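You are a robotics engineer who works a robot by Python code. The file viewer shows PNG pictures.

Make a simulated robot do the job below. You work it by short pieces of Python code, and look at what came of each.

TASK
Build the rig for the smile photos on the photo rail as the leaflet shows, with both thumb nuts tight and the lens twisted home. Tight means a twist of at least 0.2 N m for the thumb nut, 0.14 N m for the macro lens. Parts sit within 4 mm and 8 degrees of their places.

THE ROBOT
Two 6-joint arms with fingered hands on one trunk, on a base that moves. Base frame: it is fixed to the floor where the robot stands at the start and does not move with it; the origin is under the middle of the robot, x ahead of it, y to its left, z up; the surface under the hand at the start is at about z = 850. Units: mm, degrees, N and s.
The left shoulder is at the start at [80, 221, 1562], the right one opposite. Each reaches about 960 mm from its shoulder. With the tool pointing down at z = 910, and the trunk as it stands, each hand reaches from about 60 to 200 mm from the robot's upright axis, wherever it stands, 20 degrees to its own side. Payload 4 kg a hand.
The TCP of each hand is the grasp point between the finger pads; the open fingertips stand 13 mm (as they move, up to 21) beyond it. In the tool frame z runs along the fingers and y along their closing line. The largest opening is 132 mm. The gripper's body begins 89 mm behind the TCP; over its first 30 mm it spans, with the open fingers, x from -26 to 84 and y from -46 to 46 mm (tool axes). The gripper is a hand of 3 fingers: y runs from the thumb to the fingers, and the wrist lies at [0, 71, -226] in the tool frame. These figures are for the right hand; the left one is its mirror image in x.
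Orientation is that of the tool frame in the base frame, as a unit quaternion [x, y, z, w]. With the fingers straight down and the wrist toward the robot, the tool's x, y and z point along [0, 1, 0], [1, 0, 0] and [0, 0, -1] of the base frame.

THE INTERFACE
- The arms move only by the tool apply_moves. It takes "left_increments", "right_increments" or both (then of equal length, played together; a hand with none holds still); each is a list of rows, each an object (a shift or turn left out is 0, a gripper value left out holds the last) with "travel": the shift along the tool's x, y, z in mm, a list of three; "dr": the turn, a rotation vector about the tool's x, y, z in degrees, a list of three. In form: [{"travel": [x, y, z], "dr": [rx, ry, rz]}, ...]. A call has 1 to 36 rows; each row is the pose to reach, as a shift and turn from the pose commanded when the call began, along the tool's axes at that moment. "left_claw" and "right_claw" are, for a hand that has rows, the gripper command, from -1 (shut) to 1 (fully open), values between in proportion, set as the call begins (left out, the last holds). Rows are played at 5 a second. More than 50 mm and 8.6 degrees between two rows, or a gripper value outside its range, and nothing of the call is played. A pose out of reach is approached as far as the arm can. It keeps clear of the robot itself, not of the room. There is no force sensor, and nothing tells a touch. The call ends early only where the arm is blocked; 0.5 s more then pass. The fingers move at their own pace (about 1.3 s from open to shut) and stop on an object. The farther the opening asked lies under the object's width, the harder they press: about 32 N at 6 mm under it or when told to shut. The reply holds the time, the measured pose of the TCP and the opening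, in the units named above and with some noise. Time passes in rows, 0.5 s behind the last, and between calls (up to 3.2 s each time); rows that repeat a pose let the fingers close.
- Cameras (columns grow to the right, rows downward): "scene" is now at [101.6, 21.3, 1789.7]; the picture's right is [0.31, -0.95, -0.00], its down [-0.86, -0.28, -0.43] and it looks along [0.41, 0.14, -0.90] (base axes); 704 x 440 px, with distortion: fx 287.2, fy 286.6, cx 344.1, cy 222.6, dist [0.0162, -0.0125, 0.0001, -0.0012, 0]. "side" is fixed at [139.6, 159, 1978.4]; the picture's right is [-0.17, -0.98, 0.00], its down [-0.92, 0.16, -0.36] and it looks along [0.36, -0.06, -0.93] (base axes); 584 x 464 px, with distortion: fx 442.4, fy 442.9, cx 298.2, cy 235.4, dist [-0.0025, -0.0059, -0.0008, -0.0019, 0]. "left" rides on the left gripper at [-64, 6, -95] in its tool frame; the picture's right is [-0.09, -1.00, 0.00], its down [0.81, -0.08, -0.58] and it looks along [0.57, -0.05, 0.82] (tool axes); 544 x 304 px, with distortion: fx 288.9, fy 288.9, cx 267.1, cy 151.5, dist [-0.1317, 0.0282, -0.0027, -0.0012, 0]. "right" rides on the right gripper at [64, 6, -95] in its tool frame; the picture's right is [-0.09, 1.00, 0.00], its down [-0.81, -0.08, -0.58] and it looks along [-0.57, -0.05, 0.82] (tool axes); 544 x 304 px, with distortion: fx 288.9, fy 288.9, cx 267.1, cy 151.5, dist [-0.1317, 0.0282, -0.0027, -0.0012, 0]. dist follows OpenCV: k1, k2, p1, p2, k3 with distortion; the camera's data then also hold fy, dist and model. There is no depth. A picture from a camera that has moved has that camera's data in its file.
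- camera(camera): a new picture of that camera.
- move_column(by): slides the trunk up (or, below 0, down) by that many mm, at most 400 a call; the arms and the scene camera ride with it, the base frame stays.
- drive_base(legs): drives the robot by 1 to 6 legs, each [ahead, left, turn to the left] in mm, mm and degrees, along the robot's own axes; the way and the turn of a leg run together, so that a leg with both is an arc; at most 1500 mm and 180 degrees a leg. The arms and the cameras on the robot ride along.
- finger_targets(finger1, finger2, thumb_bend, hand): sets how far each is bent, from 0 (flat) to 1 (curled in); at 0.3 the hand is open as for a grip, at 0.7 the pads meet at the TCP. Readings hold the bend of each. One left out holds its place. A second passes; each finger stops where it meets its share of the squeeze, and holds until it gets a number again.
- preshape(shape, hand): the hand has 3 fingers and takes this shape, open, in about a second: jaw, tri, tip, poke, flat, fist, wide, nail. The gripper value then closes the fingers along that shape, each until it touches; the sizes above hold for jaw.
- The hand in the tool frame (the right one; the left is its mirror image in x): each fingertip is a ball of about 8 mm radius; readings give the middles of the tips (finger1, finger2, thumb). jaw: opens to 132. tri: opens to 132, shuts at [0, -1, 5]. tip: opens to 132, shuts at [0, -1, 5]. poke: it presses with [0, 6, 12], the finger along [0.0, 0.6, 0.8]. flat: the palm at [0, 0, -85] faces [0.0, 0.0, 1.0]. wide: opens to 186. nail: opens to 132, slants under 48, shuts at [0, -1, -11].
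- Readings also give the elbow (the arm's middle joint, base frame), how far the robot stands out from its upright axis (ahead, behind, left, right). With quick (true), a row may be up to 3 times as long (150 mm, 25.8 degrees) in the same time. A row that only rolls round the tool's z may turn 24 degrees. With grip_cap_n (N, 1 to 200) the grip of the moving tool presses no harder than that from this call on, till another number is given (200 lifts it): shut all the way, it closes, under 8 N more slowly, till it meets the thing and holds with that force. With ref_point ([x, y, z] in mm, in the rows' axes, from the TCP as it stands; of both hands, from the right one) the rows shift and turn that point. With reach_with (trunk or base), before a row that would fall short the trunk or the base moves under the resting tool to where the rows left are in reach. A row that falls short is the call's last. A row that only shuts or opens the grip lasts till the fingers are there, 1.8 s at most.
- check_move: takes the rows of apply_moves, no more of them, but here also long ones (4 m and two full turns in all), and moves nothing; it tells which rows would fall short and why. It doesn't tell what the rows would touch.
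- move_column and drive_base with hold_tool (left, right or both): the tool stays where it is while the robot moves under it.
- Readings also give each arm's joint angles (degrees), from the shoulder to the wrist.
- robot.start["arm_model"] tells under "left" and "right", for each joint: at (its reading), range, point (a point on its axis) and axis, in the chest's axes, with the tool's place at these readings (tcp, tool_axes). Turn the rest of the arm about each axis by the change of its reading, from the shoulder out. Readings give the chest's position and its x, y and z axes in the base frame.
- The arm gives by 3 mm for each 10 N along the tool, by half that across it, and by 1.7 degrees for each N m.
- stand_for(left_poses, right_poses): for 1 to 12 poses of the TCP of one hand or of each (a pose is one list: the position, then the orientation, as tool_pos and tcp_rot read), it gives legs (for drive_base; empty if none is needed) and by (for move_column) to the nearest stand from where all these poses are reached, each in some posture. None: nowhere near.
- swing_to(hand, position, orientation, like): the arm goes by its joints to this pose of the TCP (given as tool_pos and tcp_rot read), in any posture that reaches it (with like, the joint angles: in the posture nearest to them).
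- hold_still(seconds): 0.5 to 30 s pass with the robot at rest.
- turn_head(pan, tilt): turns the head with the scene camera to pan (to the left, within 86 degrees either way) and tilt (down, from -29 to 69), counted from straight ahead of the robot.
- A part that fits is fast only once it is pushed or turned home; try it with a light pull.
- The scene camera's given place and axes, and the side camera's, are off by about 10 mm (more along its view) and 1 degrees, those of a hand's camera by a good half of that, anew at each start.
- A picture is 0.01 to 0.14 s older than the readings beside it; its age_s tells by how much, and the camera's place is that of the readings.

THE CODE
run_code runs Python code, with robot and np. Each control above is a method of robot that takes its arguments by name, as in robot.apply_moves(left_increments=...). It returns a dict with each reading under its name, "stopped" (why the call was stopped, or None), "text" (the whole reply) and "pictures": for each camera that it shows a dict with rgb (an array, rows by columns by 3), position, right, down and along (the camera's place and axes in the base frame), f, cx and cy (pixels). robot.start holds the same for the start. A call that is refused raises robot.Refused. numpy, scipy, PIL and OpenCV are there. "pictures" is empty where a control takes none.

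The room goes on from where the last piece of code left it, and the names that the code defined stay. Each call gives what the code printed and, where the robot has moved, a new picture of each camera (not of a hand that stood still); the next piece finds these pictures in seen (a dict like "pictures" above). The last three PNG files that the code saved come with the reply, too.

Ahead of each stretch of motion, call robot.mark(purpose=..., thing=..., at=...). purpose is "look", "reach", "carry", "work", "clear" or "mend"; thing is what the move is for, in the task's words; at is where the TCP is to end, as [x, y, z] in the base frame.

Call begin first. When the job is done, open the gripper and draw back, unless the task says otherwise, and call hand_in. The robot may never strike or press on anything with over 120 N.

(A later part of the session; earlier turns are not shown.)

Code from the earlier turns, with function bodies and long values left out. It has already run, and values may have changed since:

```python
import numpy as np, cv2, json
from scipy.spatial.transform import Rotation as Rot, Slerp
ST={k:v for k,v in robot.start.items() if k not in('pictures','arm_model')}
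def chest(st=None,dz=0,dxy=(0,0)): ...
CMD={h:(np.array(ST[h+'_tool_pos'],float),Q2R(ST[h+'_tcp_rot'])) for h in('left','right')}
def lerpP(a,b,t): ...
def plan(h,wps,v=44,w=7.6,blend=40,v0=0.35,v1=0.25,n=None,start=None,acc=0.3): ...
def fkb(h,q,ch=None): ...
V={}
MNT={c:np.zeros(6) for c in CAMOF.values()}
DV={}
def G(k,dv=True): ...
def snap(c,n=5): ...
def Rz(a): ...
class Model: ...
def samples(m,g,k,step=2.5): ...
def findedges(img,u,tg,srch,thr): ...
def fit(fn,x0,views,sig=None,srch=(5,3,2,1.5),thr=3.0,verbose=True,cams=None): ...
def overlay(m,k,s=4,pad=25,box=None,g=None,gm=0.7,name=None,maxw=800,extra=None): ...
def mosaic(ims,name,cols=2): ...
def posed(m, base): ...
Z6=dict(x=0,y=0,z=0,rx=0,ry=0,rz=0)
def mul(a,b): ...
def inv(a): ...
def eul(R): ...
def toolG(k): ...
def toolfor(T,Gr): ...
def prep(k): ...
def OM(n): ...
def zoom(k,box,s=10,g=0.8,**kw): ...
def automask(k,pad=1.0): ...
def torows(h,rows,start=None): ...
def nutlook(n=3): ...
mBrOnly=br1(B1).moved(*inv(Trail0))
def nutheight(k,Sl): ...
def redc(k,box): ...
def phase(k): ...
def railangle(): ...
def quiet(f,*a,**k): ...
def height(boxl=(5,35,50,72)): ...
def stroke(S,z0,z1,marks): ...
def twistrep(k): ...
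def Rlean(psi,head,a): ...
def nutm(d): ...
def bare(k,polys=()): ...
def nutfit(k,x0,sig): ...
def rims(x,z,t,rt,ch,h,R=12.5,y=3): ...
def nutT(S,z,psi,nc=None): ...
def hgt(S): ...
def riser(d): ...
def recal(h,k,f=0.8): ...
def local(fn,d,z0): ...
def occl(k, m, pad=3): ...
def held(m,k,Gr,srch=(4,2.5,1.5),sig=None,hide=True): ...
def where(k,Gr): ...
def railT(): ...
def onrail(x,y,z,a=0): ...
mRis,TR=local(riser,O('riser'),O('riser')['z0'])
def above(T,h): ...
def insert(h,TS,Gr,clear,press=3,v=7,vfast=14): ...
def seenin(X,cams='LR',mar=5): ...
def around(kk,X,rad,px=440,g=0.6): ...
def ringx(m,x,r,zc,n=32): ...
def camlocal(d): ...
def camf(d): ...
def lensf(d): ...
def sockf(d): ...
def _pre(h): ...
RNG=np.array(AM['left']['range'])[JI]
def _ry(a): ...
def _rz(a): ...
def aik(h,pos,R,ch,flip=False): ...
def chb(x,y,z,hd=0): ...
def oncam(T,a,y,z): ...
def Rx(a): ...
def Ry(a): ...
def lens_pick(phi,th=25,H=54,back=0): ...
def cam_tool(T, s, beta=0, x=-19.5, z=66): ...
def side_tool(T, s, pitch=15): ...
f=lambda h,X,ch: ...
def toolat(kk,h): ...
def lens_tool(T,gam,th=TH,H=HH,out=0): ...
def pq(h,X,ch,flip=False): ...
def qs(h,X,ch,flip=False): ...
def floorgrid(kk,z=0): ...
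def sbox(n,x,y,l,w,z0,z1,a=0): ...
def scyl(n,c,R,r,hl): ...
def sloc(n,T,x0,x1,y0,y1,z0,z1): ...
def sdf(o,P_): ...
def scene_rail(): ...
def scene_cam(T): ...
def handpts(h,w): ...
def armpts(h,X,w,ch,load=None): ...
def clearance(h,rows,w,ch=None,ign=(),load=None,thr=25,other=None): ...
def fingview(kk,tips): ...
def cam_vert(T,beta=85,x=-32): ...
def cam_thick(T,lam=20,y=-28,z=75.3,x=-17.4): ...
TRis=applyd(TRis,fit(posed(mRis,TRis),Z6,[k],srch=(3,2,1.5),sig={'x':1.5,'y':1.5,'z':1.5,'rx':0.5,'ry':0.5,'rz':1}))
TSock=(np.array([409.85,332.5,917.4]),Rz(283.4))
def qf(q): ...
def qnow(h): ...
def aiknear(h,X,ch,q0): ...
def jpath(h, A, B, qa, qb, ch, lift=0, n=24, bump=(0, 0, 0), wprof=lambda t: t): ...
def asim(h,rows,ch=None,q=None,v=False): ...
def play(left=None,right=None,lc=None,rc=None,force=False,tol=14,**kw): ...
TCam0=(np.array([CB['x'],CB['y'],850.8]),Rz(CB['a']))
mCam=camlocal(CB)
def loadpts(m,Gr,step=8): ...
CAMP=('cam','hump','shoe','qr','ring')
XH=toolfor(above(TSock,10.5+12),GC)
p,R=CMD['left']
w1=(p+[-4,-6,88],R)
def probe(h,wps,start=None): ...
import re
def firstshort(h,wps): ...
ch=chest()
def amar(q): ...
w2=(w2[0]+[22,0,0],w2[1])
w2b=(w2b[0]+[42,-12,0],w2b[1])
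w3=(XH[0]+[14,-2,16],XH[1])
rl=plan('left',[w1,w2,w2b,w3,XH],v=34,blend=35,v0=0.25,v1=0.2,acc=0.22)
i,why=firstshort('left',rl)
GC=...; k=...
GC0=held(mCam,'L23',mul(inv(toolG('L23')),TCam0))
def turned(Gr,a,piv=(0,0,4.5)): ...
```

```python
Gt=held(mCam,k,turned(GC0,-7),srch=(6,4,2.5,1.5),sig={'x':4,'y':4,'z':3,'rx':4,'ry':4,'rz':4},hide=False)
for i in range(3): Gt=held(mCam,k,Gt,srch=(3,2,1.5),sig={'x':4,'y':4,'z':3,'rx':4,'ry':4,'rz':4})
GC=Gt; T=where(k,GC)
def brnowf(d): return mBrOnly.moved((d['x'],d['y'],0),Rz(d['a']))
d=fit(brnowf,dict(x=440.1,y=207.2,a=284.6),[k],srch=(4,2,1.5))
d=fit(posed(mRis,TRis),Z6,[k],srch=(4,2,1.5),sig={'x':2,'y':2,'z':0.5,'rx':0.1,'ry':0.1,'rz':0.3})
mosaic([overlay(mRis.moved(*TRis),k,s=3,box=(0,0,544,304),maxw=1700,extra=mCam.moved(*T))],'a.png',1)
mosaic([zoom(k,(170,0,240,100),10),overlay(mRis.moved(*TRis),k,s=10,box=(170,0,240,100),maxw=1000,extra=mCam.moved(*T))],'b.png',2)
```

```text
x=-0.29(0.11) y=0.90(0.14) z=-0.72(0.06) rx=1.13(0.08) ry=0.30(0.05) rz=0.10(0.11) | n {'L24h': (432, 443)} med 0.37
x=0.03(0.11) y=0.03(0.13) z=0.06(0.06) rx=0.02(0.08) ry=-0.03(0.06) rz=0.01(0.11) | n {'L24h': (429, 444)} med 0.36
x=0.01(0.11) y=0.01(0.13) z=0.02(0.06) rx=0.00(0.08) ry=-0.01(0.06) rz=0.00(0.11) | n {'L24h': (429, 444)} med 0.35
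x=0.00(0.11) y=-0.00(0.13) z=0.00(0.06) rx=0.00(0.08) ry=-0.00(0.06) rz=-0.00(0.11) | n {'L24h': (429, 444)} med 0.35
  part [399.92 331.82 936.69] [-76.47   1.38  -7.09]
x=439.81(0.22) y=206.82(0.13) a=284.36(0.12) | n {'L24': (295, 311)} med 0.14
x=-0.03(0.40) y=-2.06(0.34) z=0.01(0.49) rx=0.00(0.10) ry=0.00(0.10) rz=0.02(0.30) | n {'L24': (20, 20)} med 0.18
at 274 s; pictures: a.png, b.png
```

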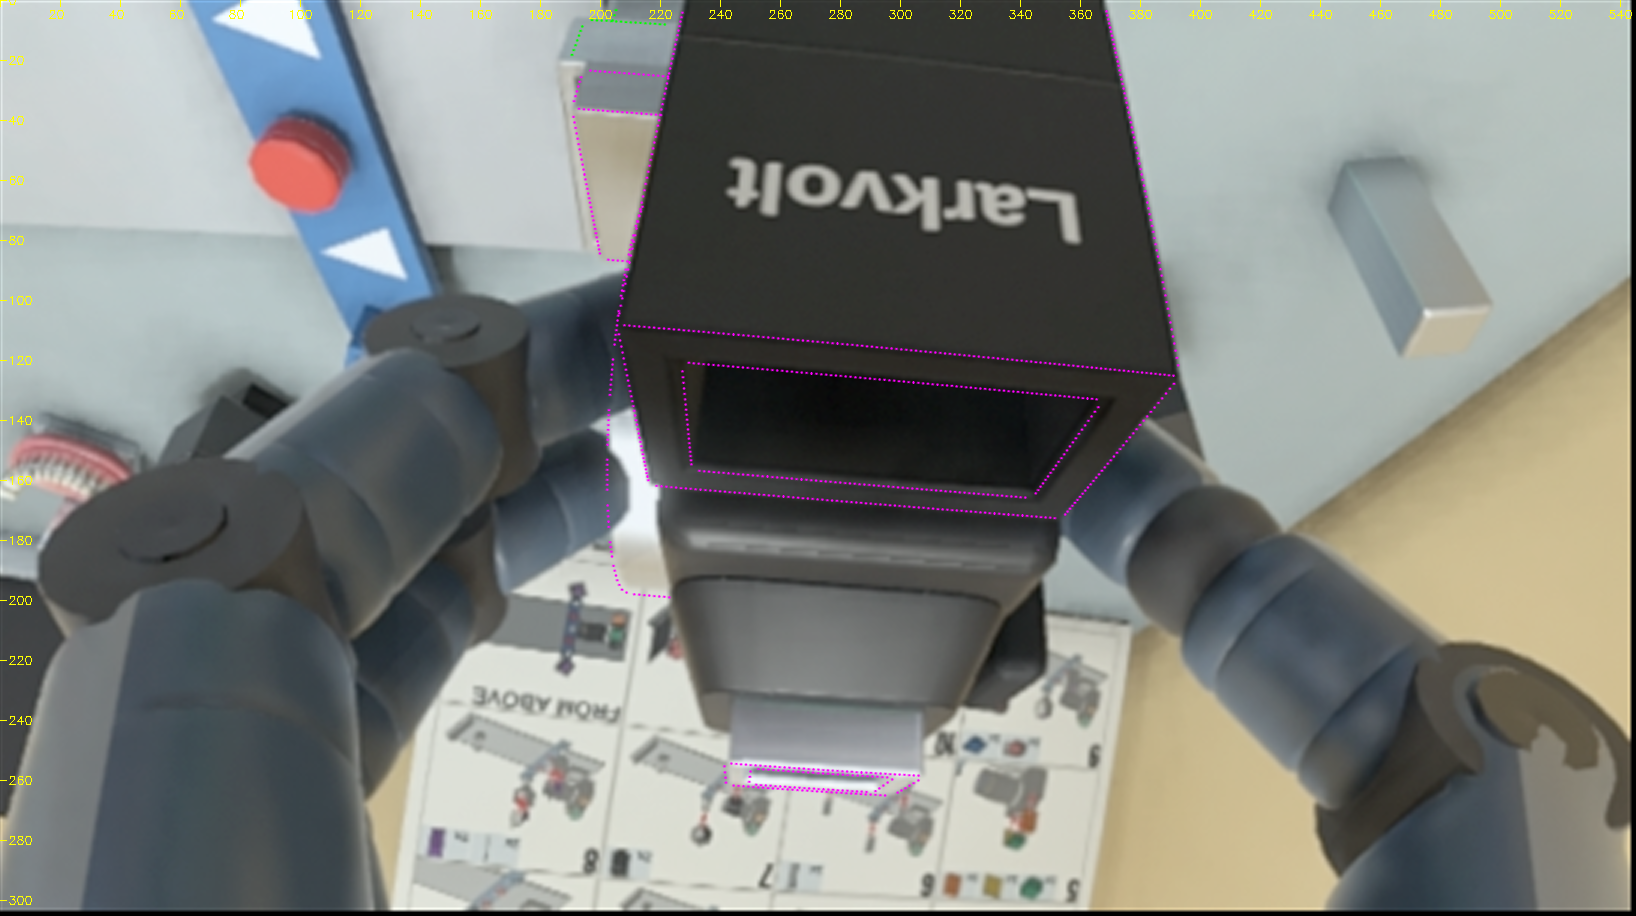

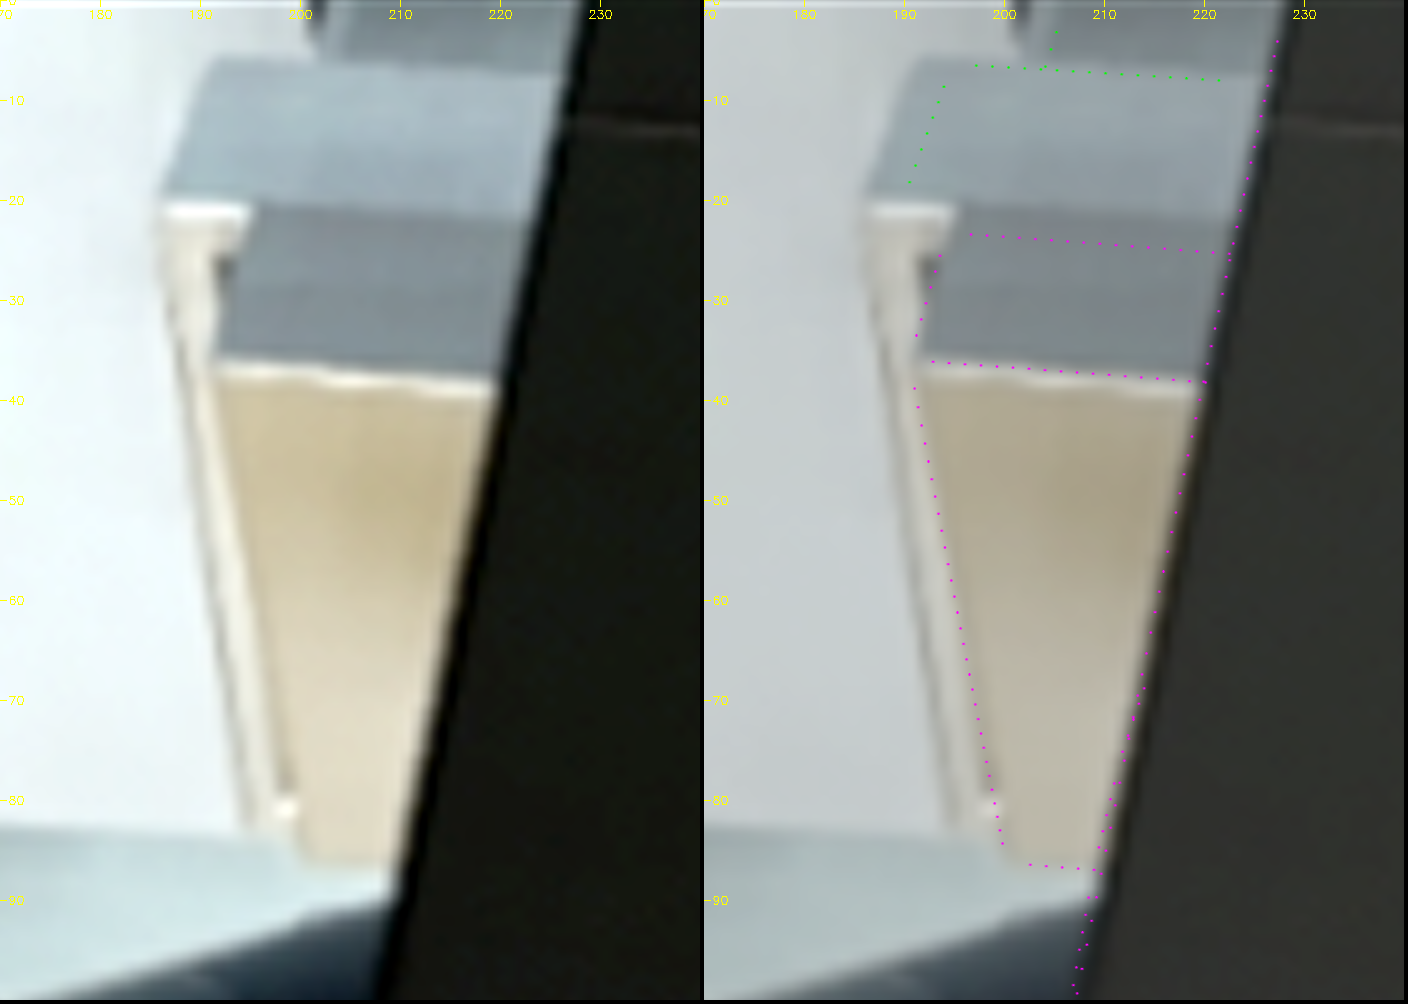

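```python
def merge(*ms):
    m=Model()
    for a in ms: m.seg+=a.seg; m.occ+=a.occ; m.cyl+=a.cyl; m.ocyl+=a.ocyl
    return m
BRN=dict(x=440.1,y=207.2,a=284.6)
world=merge(OM('railonly'),brnowf(BRN),mRis.moved(*TRis))
Tc=toolG(k); P0=(np.array([410,332,928.]),np.eye(3)); wl=world.moved(*inv(P0))
for sg_ in({'x':3,'y':3,'z':3,'rx':0.15,'ry':0.15,'rz':0.15},{'x':3,'y':3,'z':3,'rx':1,'ry':1,'rz':1}):
    d=fit(posed(wl,P0),Z6,[k],srch=(4,3,2,1.5),sig=sg_)
mosaic([overlay(posed(wl,P0)(d),k,s=5,box=(0,0,240,130),maxw=1700)],'a.png',1)
print(DV.get(k), MNT)
```

```text
x=-0.11(0.76) y=-2.17(0.32) z=0.28(1.14) rx=0.07(0.12) ry=0.01(0.14) rz=-0.07(0.11) | n {'L24': (151, 151)} med 0.13
x=-0.12(1.29) y=-2.35(0.38) z=0.37(2.08) rx=0.39(0.31) ry=0.06(0.34) rz=0.19(0.28) | n {'L24': (154, 154)} med 0.13
None {'left': array([-5.02, -3.08,  8.96, -0.15,  0.09,  0.15]), 'right': array([-1.55, -5.2 , -0.64,  0.1 ,  0.21, -0.55]), 'side': array([  2.7 , -10.29,  -6.18,  -0.49,  -0.43,  -0.44]), 'scene': array([ 1.8 , -5.11,  8.3 ,  0.35, -0.29, -0.16])}
at 274 s; pictures: a.png
```

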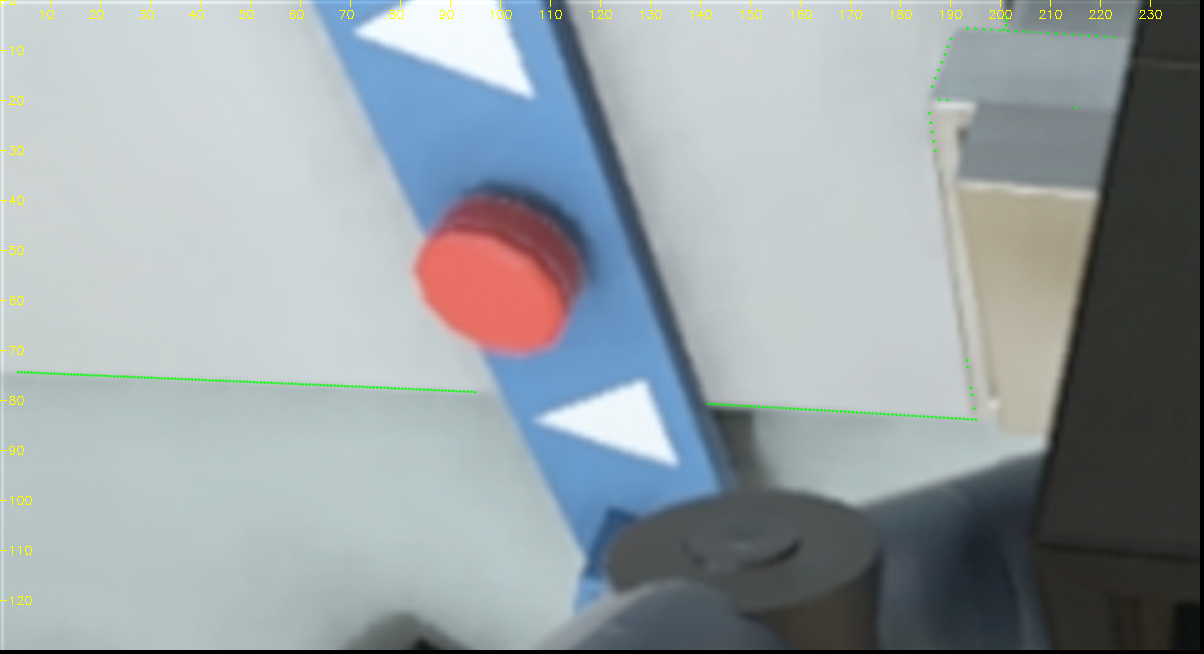

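```python
ro=OM('railonly'); print([(c.round(),hh.round(1)) for c,A,hh in ro.occ]); print(len(mBrOnly.seg),[(c.round(),hh.round(1)) for c,A,hh in mBrOnly.occ])
ro2=Model(); ro2.seg=ro.seg; ro2.occ=[o for o in ro.occ if not(abs(o[0][0]-439)<15 and abs(o[0][1]-208)<15)]
world=merge(ro2,brnowf(BRN),mRis.moved(*TRis)); wl=world.moved(*inv(P0))
for sg_ in({'x':3,'y':3,'z':3,'rx':0.15,'ry':0.15,'rz':0.15},{'x':3,'y':3,'z':3,'rx':1,'ry':1,'rz':1}):
    d=fit(posed(wl,P0),Z6,[k],srch=(4,3,2,1.5),sig=sg_)
mosaic([overlay(world,k,s=5,box=(0,0,240,130),maxw=1700),overlay(posed(wl,P0)(d),k,s=5,box=(0,0,240,130),maxw=1700)],'a.png',1)
mosaic([overlay(world,'R76',s=3,box=(0,0,544,304),maxw=1700)],'b.png',1)
```

```text
[(array([459., 128., 858.]), array([267.5,  84.3,   6.7])), (array([500., -44., 874.]), array([14.2, 14.2,  9.9])), (array([ 517., -115.,  875.]), array([ 6.2, 74.3, 10.7])), (array([410., 332., 874.]), array([33.8, 24. ,  9.1])), (array([439., 209., 871.]), array([ 21. , 150. ,   4.5]))]
69 [(array([ -1.,   1., 869.]), array([ 18.9, 146.8,   3.7])), (array([ -1., 126., 882.]), array([14.3, 14.3,  9.8])), (array([  -1., -124.,  882.]), array([14.3, 14.3,  9.8]))]
x=0.37(0.50) y=-0.92(0.28) z=-0.85(0.69) rx=0.07(0.11) ry=-0.11(0.09) rz=-0.09(0.07) | n {'L24': (442, 464)} med 0.13
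x=0.43(0.54) y=-1.01(0.34) z=-0.98(0.80) rx=0.13(0.17) ry=-0.19(0.12) rz=-0.10(0.10) | n {'L24': (443, 465)} med 0.13
at 274 s; pictures: a.png, b.png
```

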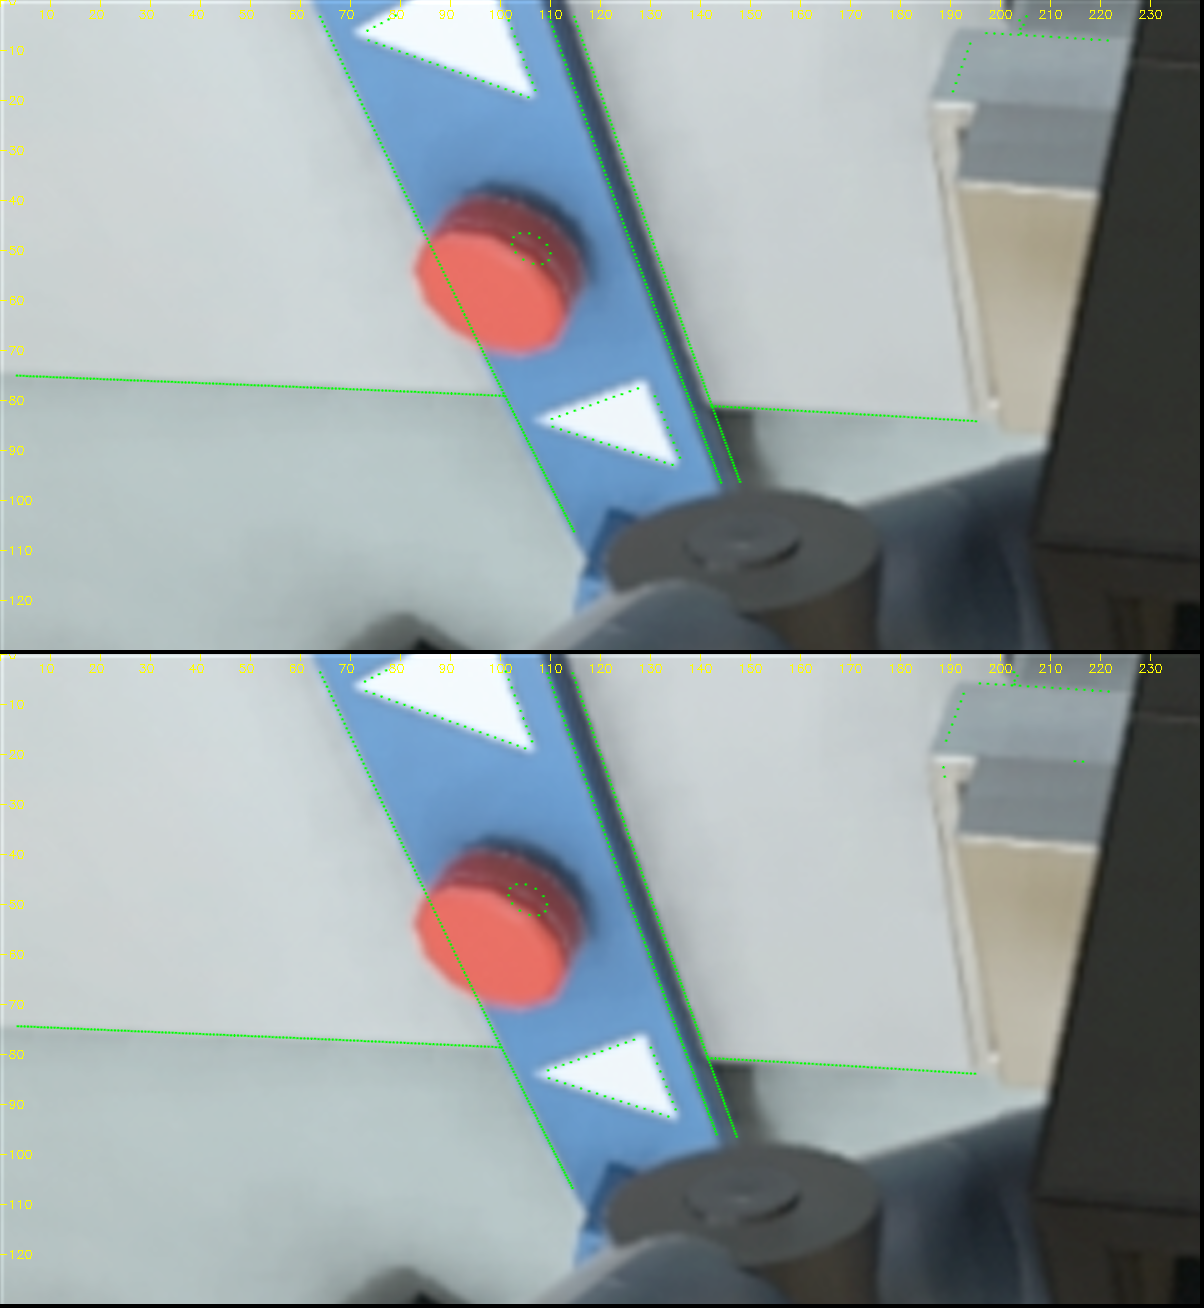

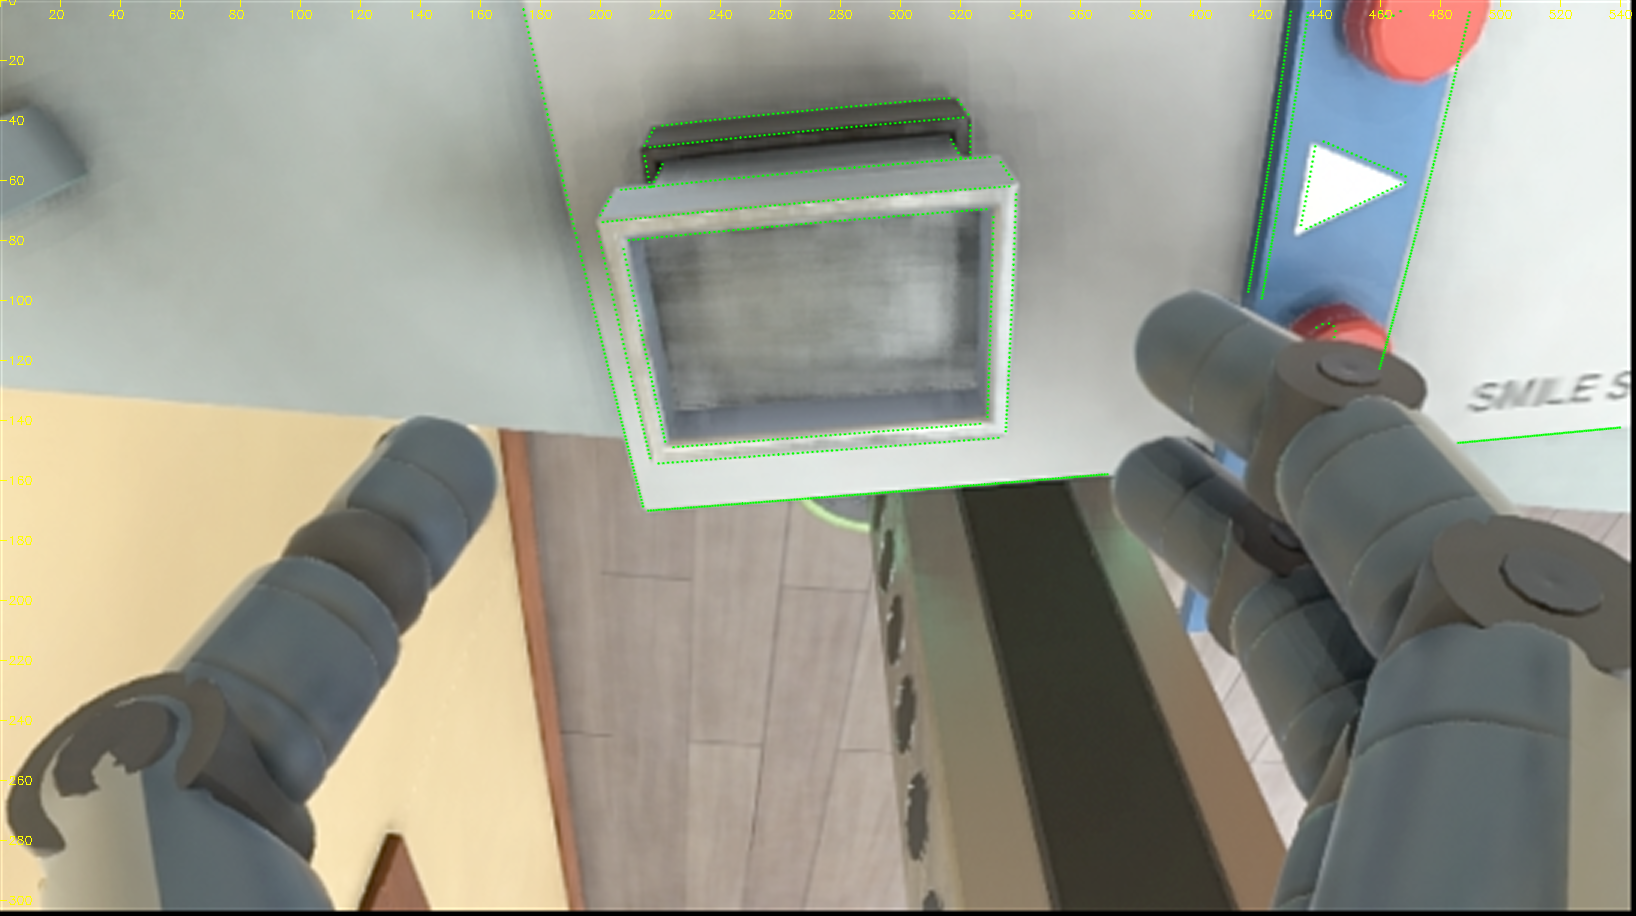

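```python
TRisL=(TRis[0]+[0.45,-2.0,0],Rz(283.35)); TSock=(np.array([TRisL[0][0],TRisL[0][1],919.3]),Rz(283.4))
recal('left',k,0.8)
XH=toolfor(above(TSock,15.5),GC); rl=plan('left',[XH],v=8,w=3,v0=0.6,v1=0.4); asim('left',rl)
clearance('left',rl,47,ign=CAMP,load=loadpts(mCam,GC),thr=30)
play(left=rl)
k=snap('L'); GCp=GC; GC=held(mCam,k,GC,srch=(4,2.5,1.5)); GC=held(mCam,k,GC,srch=(2,1.5)); T=where(k,GC)
d=fit(posed(mRis,TRisL),Z6,[k],srch=(3,2,1.5),sig={'x':2,'y':2,'z':0.5,'rx':0.1,'ry':0.1,'rz':0.3})
mosaic([zoom(k,(170,0,240,110),9),overlay(mRis.moved(*TRisL),k,s=9,box=(170,0,240,110),maxw=1000,extra=mCam.moved(*T))],'b.png',2)
```

```text
left 4 rows, min margin 13 at 0, max dq 3, end [ -9. -35. 134. -46. -90. -62.]
  left clear: riser 6 (load@0)
t 275.0
 left pos [ 375.7  341.2 1015.1] err [-0.94  0.26  1.3 ] rot err [-0.23 -0.16  0.03] psi -77.3 w 45.4 q [ -8. -36. 135. -46. -90. -62.]
L25 tool [ 375.34  341.92 1015.4 ] -cmd [-1.3   0.98  1.59] [-0.12 -0.06 -0.01]
x=-1.09(0.20) y=2.00(0.19) z=0.87(0.09) rx=1.18(0.15) ry=-0.15(0.10) rz=1.86(0.21) | n {'L25h': (208, 420)} med 0.56
x=-0.73(0.21) y=0.20(0.19) z=0.15(0.09) rx=0.05(0.14) ry=0.17(0.11) rz=0.59(0.19) | n {'L25h': (207, 419)} med 0.51
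  part [407.25 333.56 937.48] [-74.16   1.07   0.32]
x=-1.29(0.50) y=0.56(0.26) z=-0.08(0.49) rx=0.00(0.10) ry=-0.00(0.10) rz=-0.02(0.30) | n {'L25': (16, 26)} med 0.13
at 275 s; pictures: scene, left, side, b.png
```

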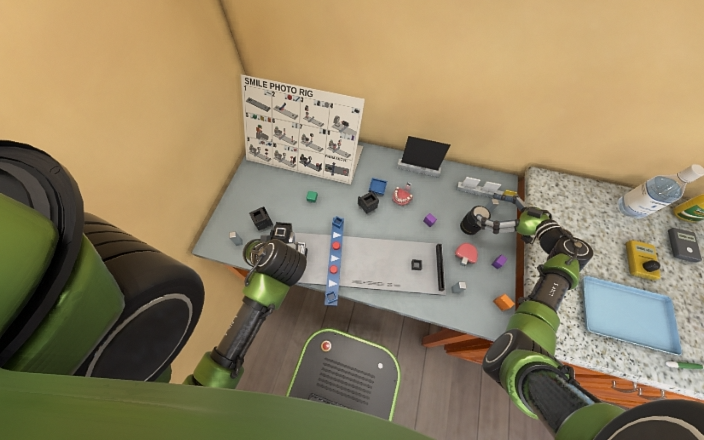

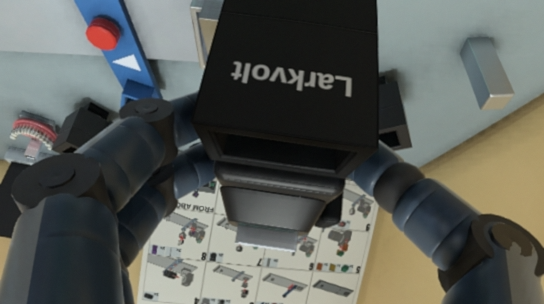

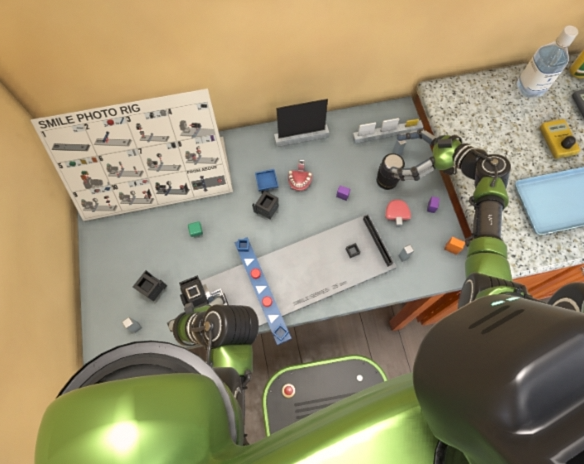

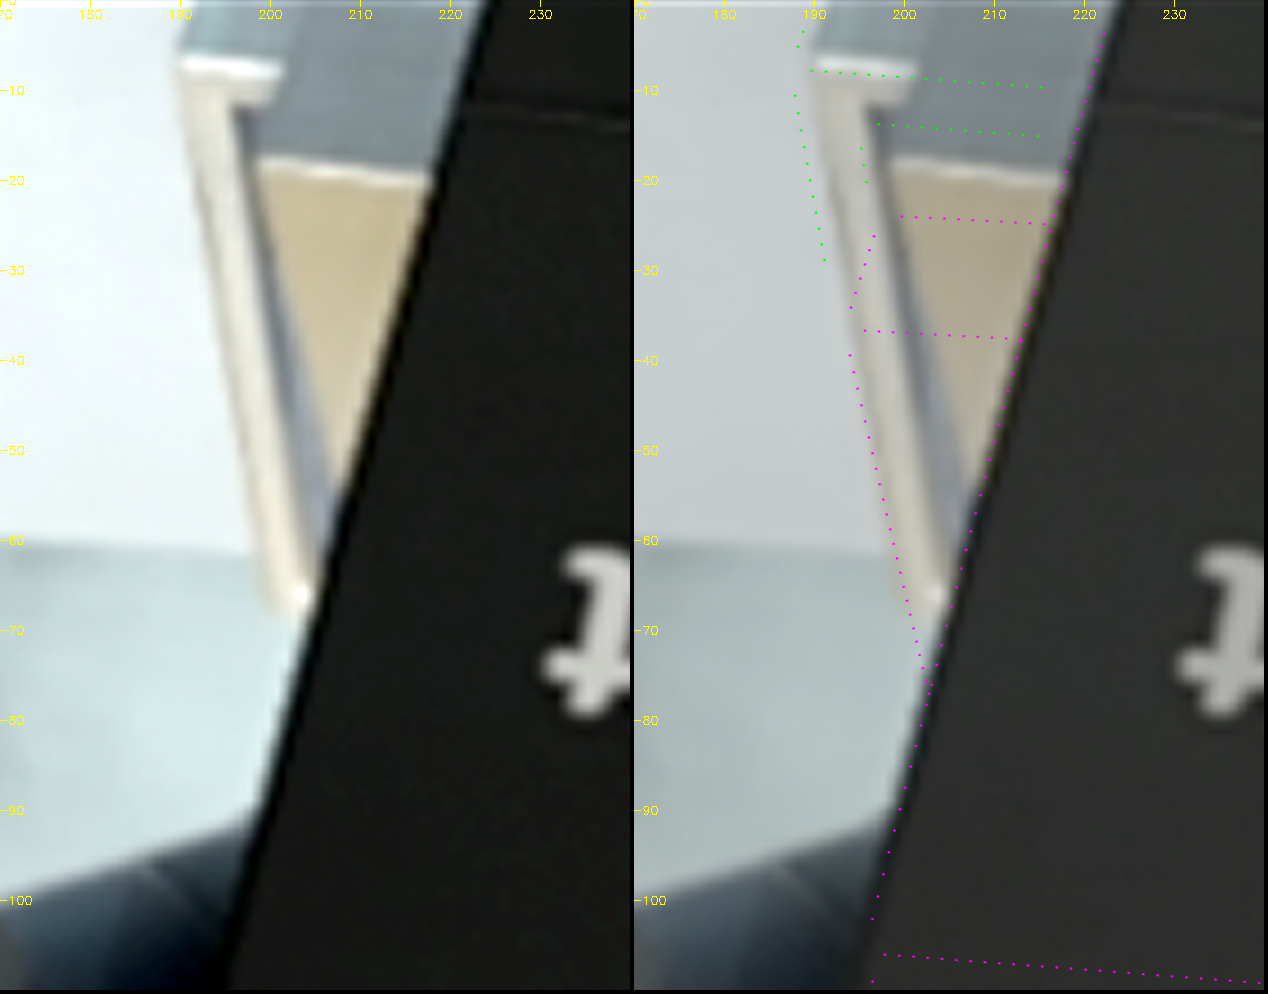

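```python
print(ST['left_fingertips'],ST['left_bend'])
import io,contextlib
def score(m,k,T):
    g=G(k); I,T_,u,tg=samples(m.moved(*T),g,k)
    if len(I)==0: return 0
    e,nr,ok=findedges(prep(k),u,tg,1.5,3.0); r=np.abs(((u-e)*nr).sum(1)); return np.sum(ok*np.exp(-(r/0.7)**2))/len(I)
def turn3(Gr,rv,sh=(0,0,0),piv=(0,0,4.5)):
    R_=Rot.from_rotvec(np.radians(rv)).as_matrix(); piv=np.array(piv,float); return (R_@(Gr[0]-piv)+piv+sh,R_@Gr[1])
res=[]
for ay in(-4,-8,-12):
  for az in(-5,0,5):
    for ax in(-3,3):
        with contextlib.redirect_stdout(io.StringIO()):
            Gt=held(mCam,k,turn3(GCp,[ax,ay,az]),srch=(8,5,3,1.5),sig={'x':4,'y':4,'z':3,'rx':4,'ry':4,'rz':4},hide=False)
        Tt=mul(toolG(k),Gt); res.append((score(mCam,k+'h',Tt),Gt,Tt))
res.sort(key=lambda a:-a[0])
for s_,Gt,Tt in res[:6]: print(round(s_,2),Tt[0],eul(Tt[1]))
GC=held(mCam,k,res[0][1],srch=(2,1.5)); T=where(k,GC)
mosaic([overlay(mRis.moved(*TRisL),k,s=3,box=(0,0,544,304),maxw=1700,extra=mCam.moved(*T))],'a.png',1)
```

```text
[[-11.5, 28.6, 5.3], [12.2, 30.5, 4.4], [-0.8, -30.3, 2.0]] [0.58, 0.57, 0.55]
0.65 [396.76 333.04 929.94] [-75.2    3.89  -9.33]
0.65 [396.89 333.17 929.96] [-75.02   3.84  -9.27]
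0.59 [398.91 333.62 931.13] [-75.31   4.08  -7.45]
0.44 [396.1  332.64 930.11] [-74.89   3.51 -10.15]
0.42 [393.64 332.11 930.52] [-80.33   2.83  -9.96]
0.41 [397.14 328.89 930.88] [-82.43   0.57  -8.9 ]
x=0.08(0.14) y=0.23(0.21) z=-0.04(0.06) rx=0.18(0.10) ry=-0.07(0.06) rz=-0.00(0.21) | n {'L25h': (350, 372)} med 0.28
  part [396.84 333.27 929.9 ] [-75.19   4.05  -9.21]
at 275 s; pictures: a.png
```

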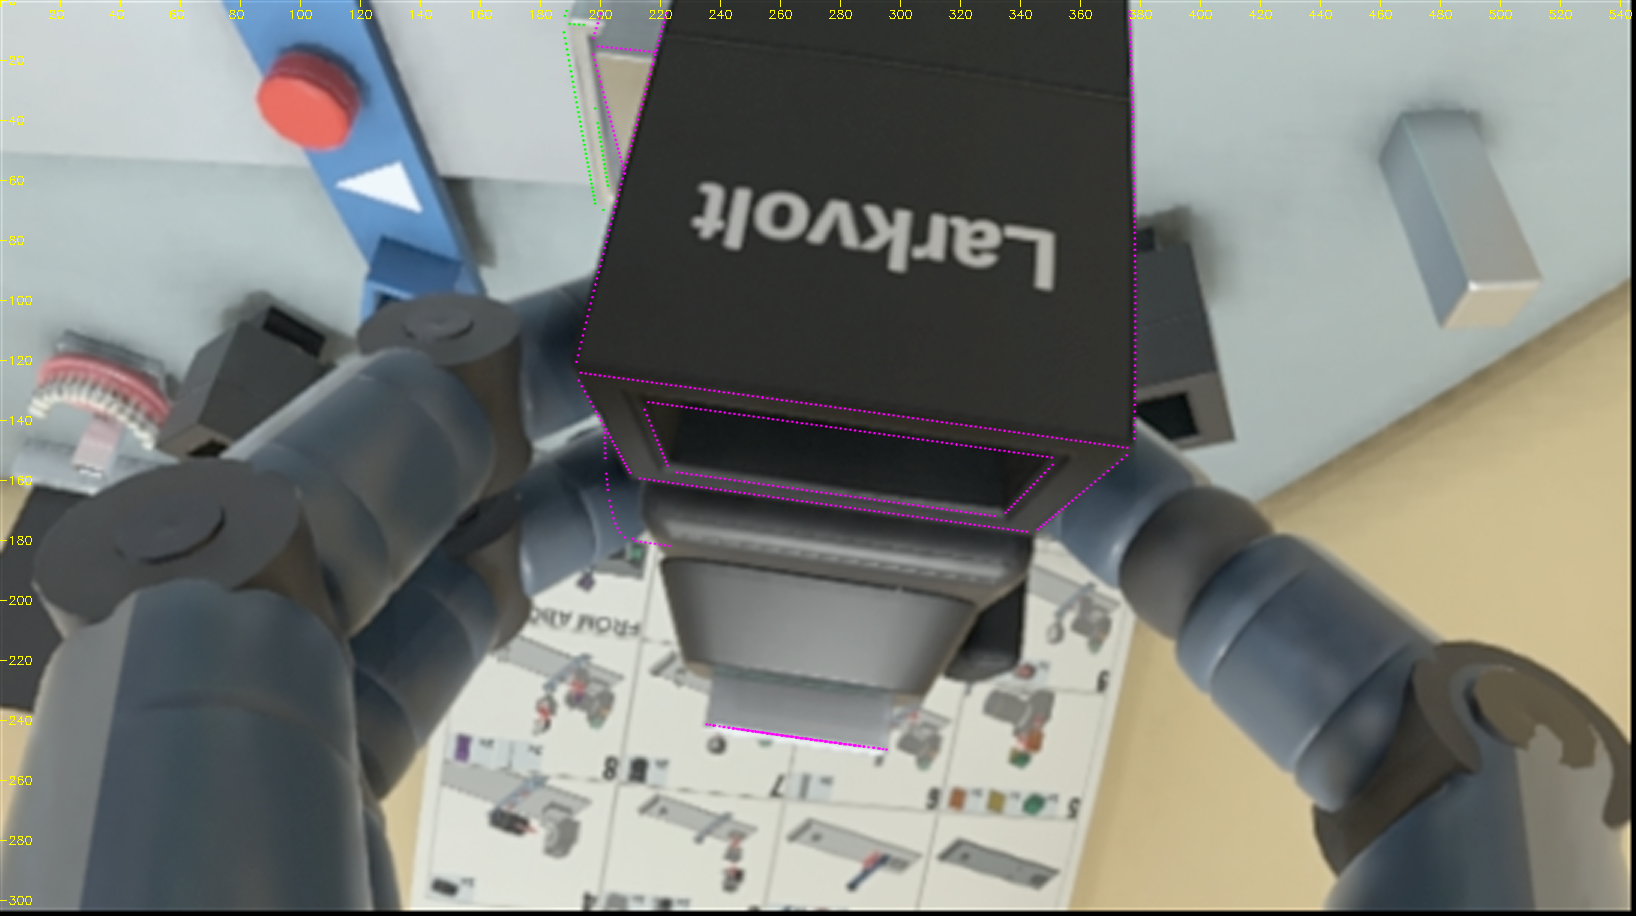

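```python
def tipsin(kk,Gr,h='left'):
    Gi=inv(Gr); return (np.array(V[kk]['st'][h+'_fingertips'])@Gi[1].T+Gi[0]).round(1)
print(tipsin('L23',GC0)); print(tipsin('L24',GCp)); print(tipsin(k,GC))
TS_=(np.array([TRisL[0][0]-1.2,TRisL[0][1]+0.5,917.5]),Rz(283.35))
rel=mul(inv(TS_),T); print('in recess frame',rel[0],eul(rel[1]))
for c_ in([30,20,-2],[30,-20,-2],[-30,20,-2],[-30,-20,-2]): print(c_,(rel[0]+rel[1]@c_).round(1))
mosaic([zoom(k,(100,0,300,220),5,g=0.6)],'a.png',1)
ks=snap('S'); mosaic([zoom(ks,(150,250,260,360),9)],'b.png',1)
```

```text
[[  9.2 -39.4  70.3]
 [ 16.3 -16.8  78.2]
 [-49.5 -29.7  76.6]]
[[  8.6 -38.9  69.9]
 [ 15.5 -17.4  80.6]
 [-50.4 -28.3  76.1]]
[[  9.2 -39.4  71.6]
 [ 10.8 -21.   86.6]
 [-49.8 -29.7  75.6]]
in recess frame [ -4.99 -11.42  12.4 ] [ 1.46  4.05 -9.21]
[30, 20, -2] [24.1  8.7  5.1]
[30, -20, -2] [ 25.5 -30.7  11.5]
[-30, 20, -2] [-35.8   7.2   9.4]
[-30, -20, -2] [-34.3 -32.2  15.7]
at 275 s; pictures: a.png, b.png
```

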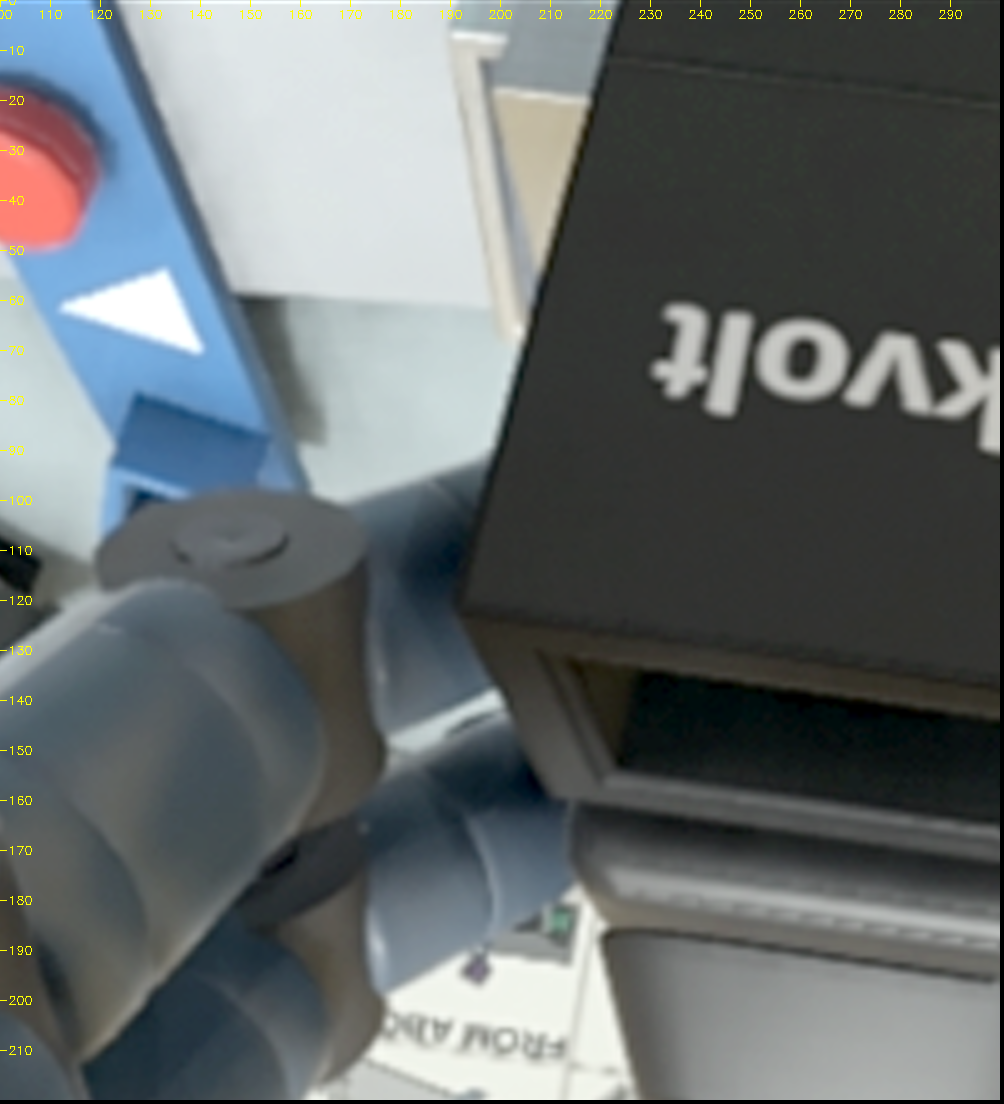

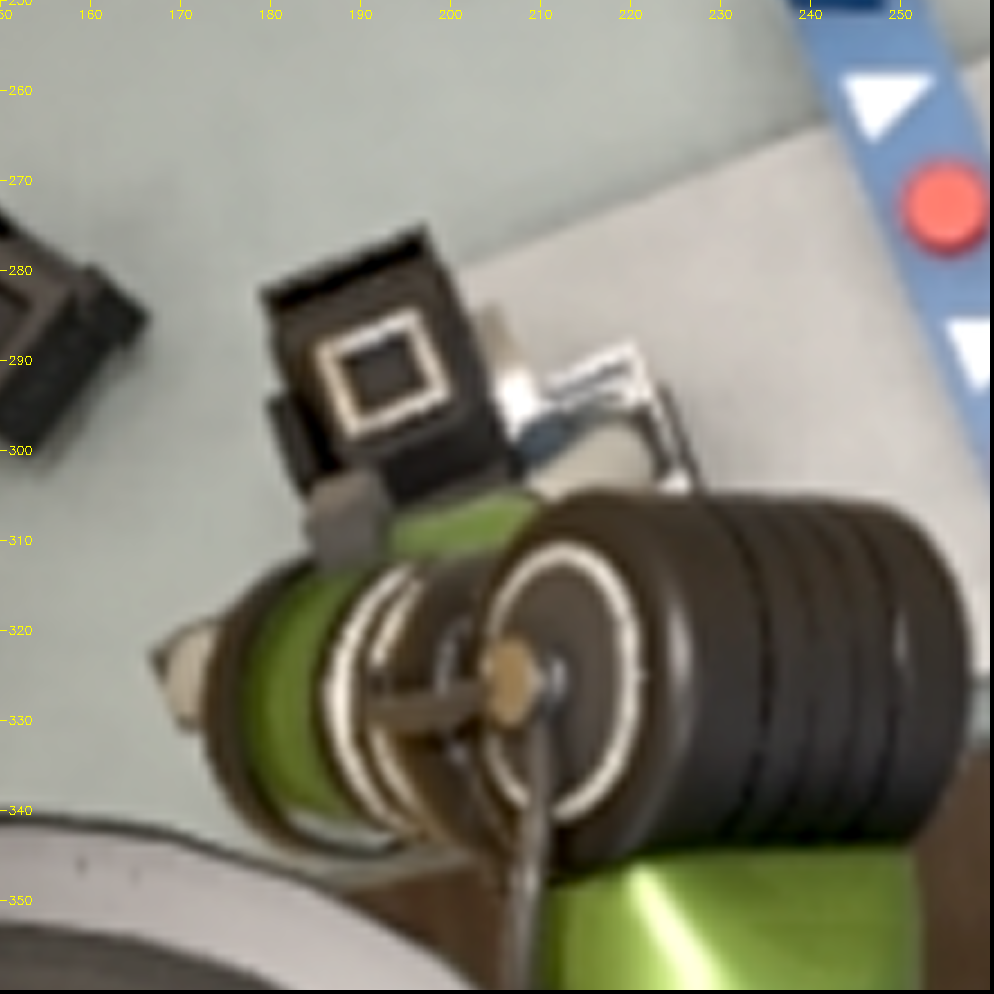

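```python
def edgepose(roll,yf,z,x=0):
    R_=Rx(roll); return mul(TS_,(np.array([x,yf,z])-R_@[0,20,-1.3],R_))
recal('left',k,0.0)
X1=above(CMD['left'],7); XH=toolfor(edgepose(-8.5,18.8,13.5),GC); XH=(XH[0]+[0.6,-0.4,0],XH[1])
rl=plan('left',[X1,XH],v=6,w=2.5,blend=4,v0=0.7,v1=0.5); asim('left',rl); print(firstshort('left',rl))
robot.mark(purpose='carry',thing='camera body',at=XH[0].round().tolist())
play(left=rl)
def refit(k,Gr,m=None,h='left',grid=((0,0,0),(0,-3,0),(0,-7,0),(3,-3,0),(-3,0,0),(0,3,0))):
    m=m or mCam; res=[]
    for rv in grid:
        with contextlib.redirect_stdout(io.StringIO()):
            Gt=held(m,k,turn3(Gr,rv),srch=(6,4,2.5,1.5),sig={'x':4,'y':4,'z':3,'rx':4,'ry':4,'rz':4},hide=False)
        res.append((score(m,k+'h',mul(toolG(k),Gt)),Gt))
    s_,Gt=max(res,key=lambda a:a[0]); print('score %.2f'%s_); return held(m,k,Gt,srch=(2,1.5))
k=snap('L'); GCp=GC; GC=refit(k,GC); T=where(k,GC); print(tipsin(k,GC))
d=fit(posed(mRis,TRisL),Z6,[k],srch=(3,2,1.5),sig={'x':2,'y':2,'z':0.5,'rx':0.1,'ry':0.1,'rz':0.3})
rel=mul(inv(TS_),T); print('in recess frame',rel[0],eul(rel[1]))
for c_ in([30,20,-1.3],[30,-20,-1.3],[-30,20,-1.3]): print(c_,(rel[0]+rel[1]@c_).round(1))
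mosaic([zoom(k,(170,0,240,110),8),overlay(mRis.moved(*TRisL),k,s=2.9,box=(150,0,420,304),maxw=1000,extra=mCam.moved(*T))],'b.png',2)
```

```text
left 4 rows, min margin 12 at 3, max dq 3, end [ -2. -35. 135. -41. -85. -67.]
(None, '')
t 276.2
 left pos [ 384.1  345.1 1019.8] err [-1.16 -0.16  0.49] rot err [-0.02 -0.03 -0.21] psi -79.1 w 45.4 q [ -1. -36. 136. -40. -84. -68.]
L26 tool [ 383.78  345.61 1019.72] -cmd [-1.48  0.35  0.41] [ 0.02 -0.03 -0.07]
score 0.67
x=-0.05(0.14) y=-0.06(0.17) z=-0.00(0.06) rx=0.02(0.09) ry=0.02(0.06) rz=-0.09(0.19) | n {'L26h': (369, 373)} med 0.30
  part [406.75 330.71 935.48] [-76.58  -0.06  -9.05]
[[  9.3 -39.5  71.4]
 [ 11.  -21.2  86.6]
 [-49.7 -29.7  75.7]]
Traceback (most recent call last):
  File "code148", line 17, in <module>
    d=fit(posed(mRis,TRisL),Z6,[k],srch=(3,2,1.5),sig={'x':2,'y':2,'z':0.5,'rx':0.1,'ry':0.1,'rz':0.3})
  File "code20", line 96, in fit
    r0=res(x); J=np.array([(res(x+1e-3*np.eye(len(x))[j])-r0)/1e-3 for j in range(len(x))]).T
  File "code20", line 94, in res
    return np.concatenate(r)
           ~~~~~~~~~~~~~~^^^
ValueError: need at least one array to concatenate
at 276 s; pictures: scene, left, side
```

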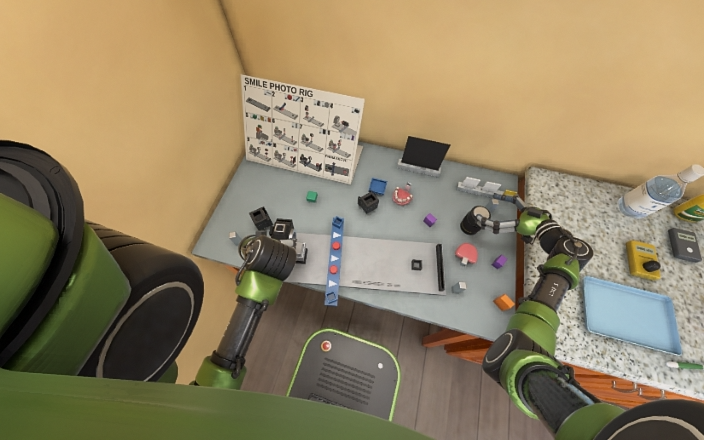

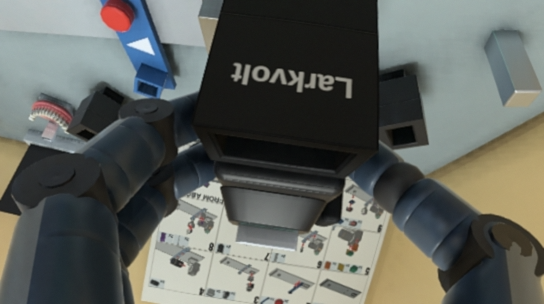

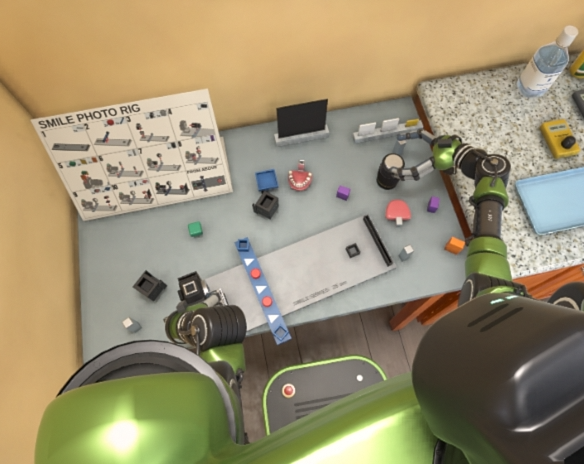

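```python
rel=mul(inv(TS_),T); print('in recess frame',rel[0],eul(rel[1]))
for c_ in([30,20,-1.3],[30,-20,-1.3],[-30,20,-1.3]): print(c_,(rel[0]+rel[1]@c_).round(1))
BRN=dict(x=439.8,y=208.4,a=284.6)
for kk in('L24','L25','L26'): d=fit(brnowf,BRN,[kk],srch=(4,2,1.5))
automask(k)
TR_=(TS_[0]+[0,0,TRis[0][2]-917.5],TS_[1])
mosaic([zoom(k,(180,0,240,70),12),overlay(mRis.moved(*TR_),k,s=12,box=(180,0,240,70),maxw=1000,extra=mCam.moved(*T))],'b.png',2)
ks=snap('S'); kc=snap('C'); mosaic([zoom(ks,(170,260,240,330),11),zoom(kc,(260,210,320,270),13)],'a.png',2)
```

```text
in recess frame [-0.21 -2.36 17.98] [ 0.07 -0.06 -9.05]
[30, 20, -1.3] [29.8 17.2 13.6]
[30, -20, -1.3] [ 29.8 -22.3  19.9]
[-30, 20, -1.3] [-30.2  17.1  13.5]
x=439.81(0.22) y=206.82(0.13) a=284.36(0.12) | n {'L24': (295, 311)} med 0.14
x=438.65(0.32) y=207.74(0.19) a=284.47(0.13) | n {'L25': (287, 308)} med 0.15
x=438.07(0.26) y=207.56(0.25) a=284.57(0.15) | n {'L26': (293, 314)} med 0.17
at 276 s; pictures: b.png, a.png
```

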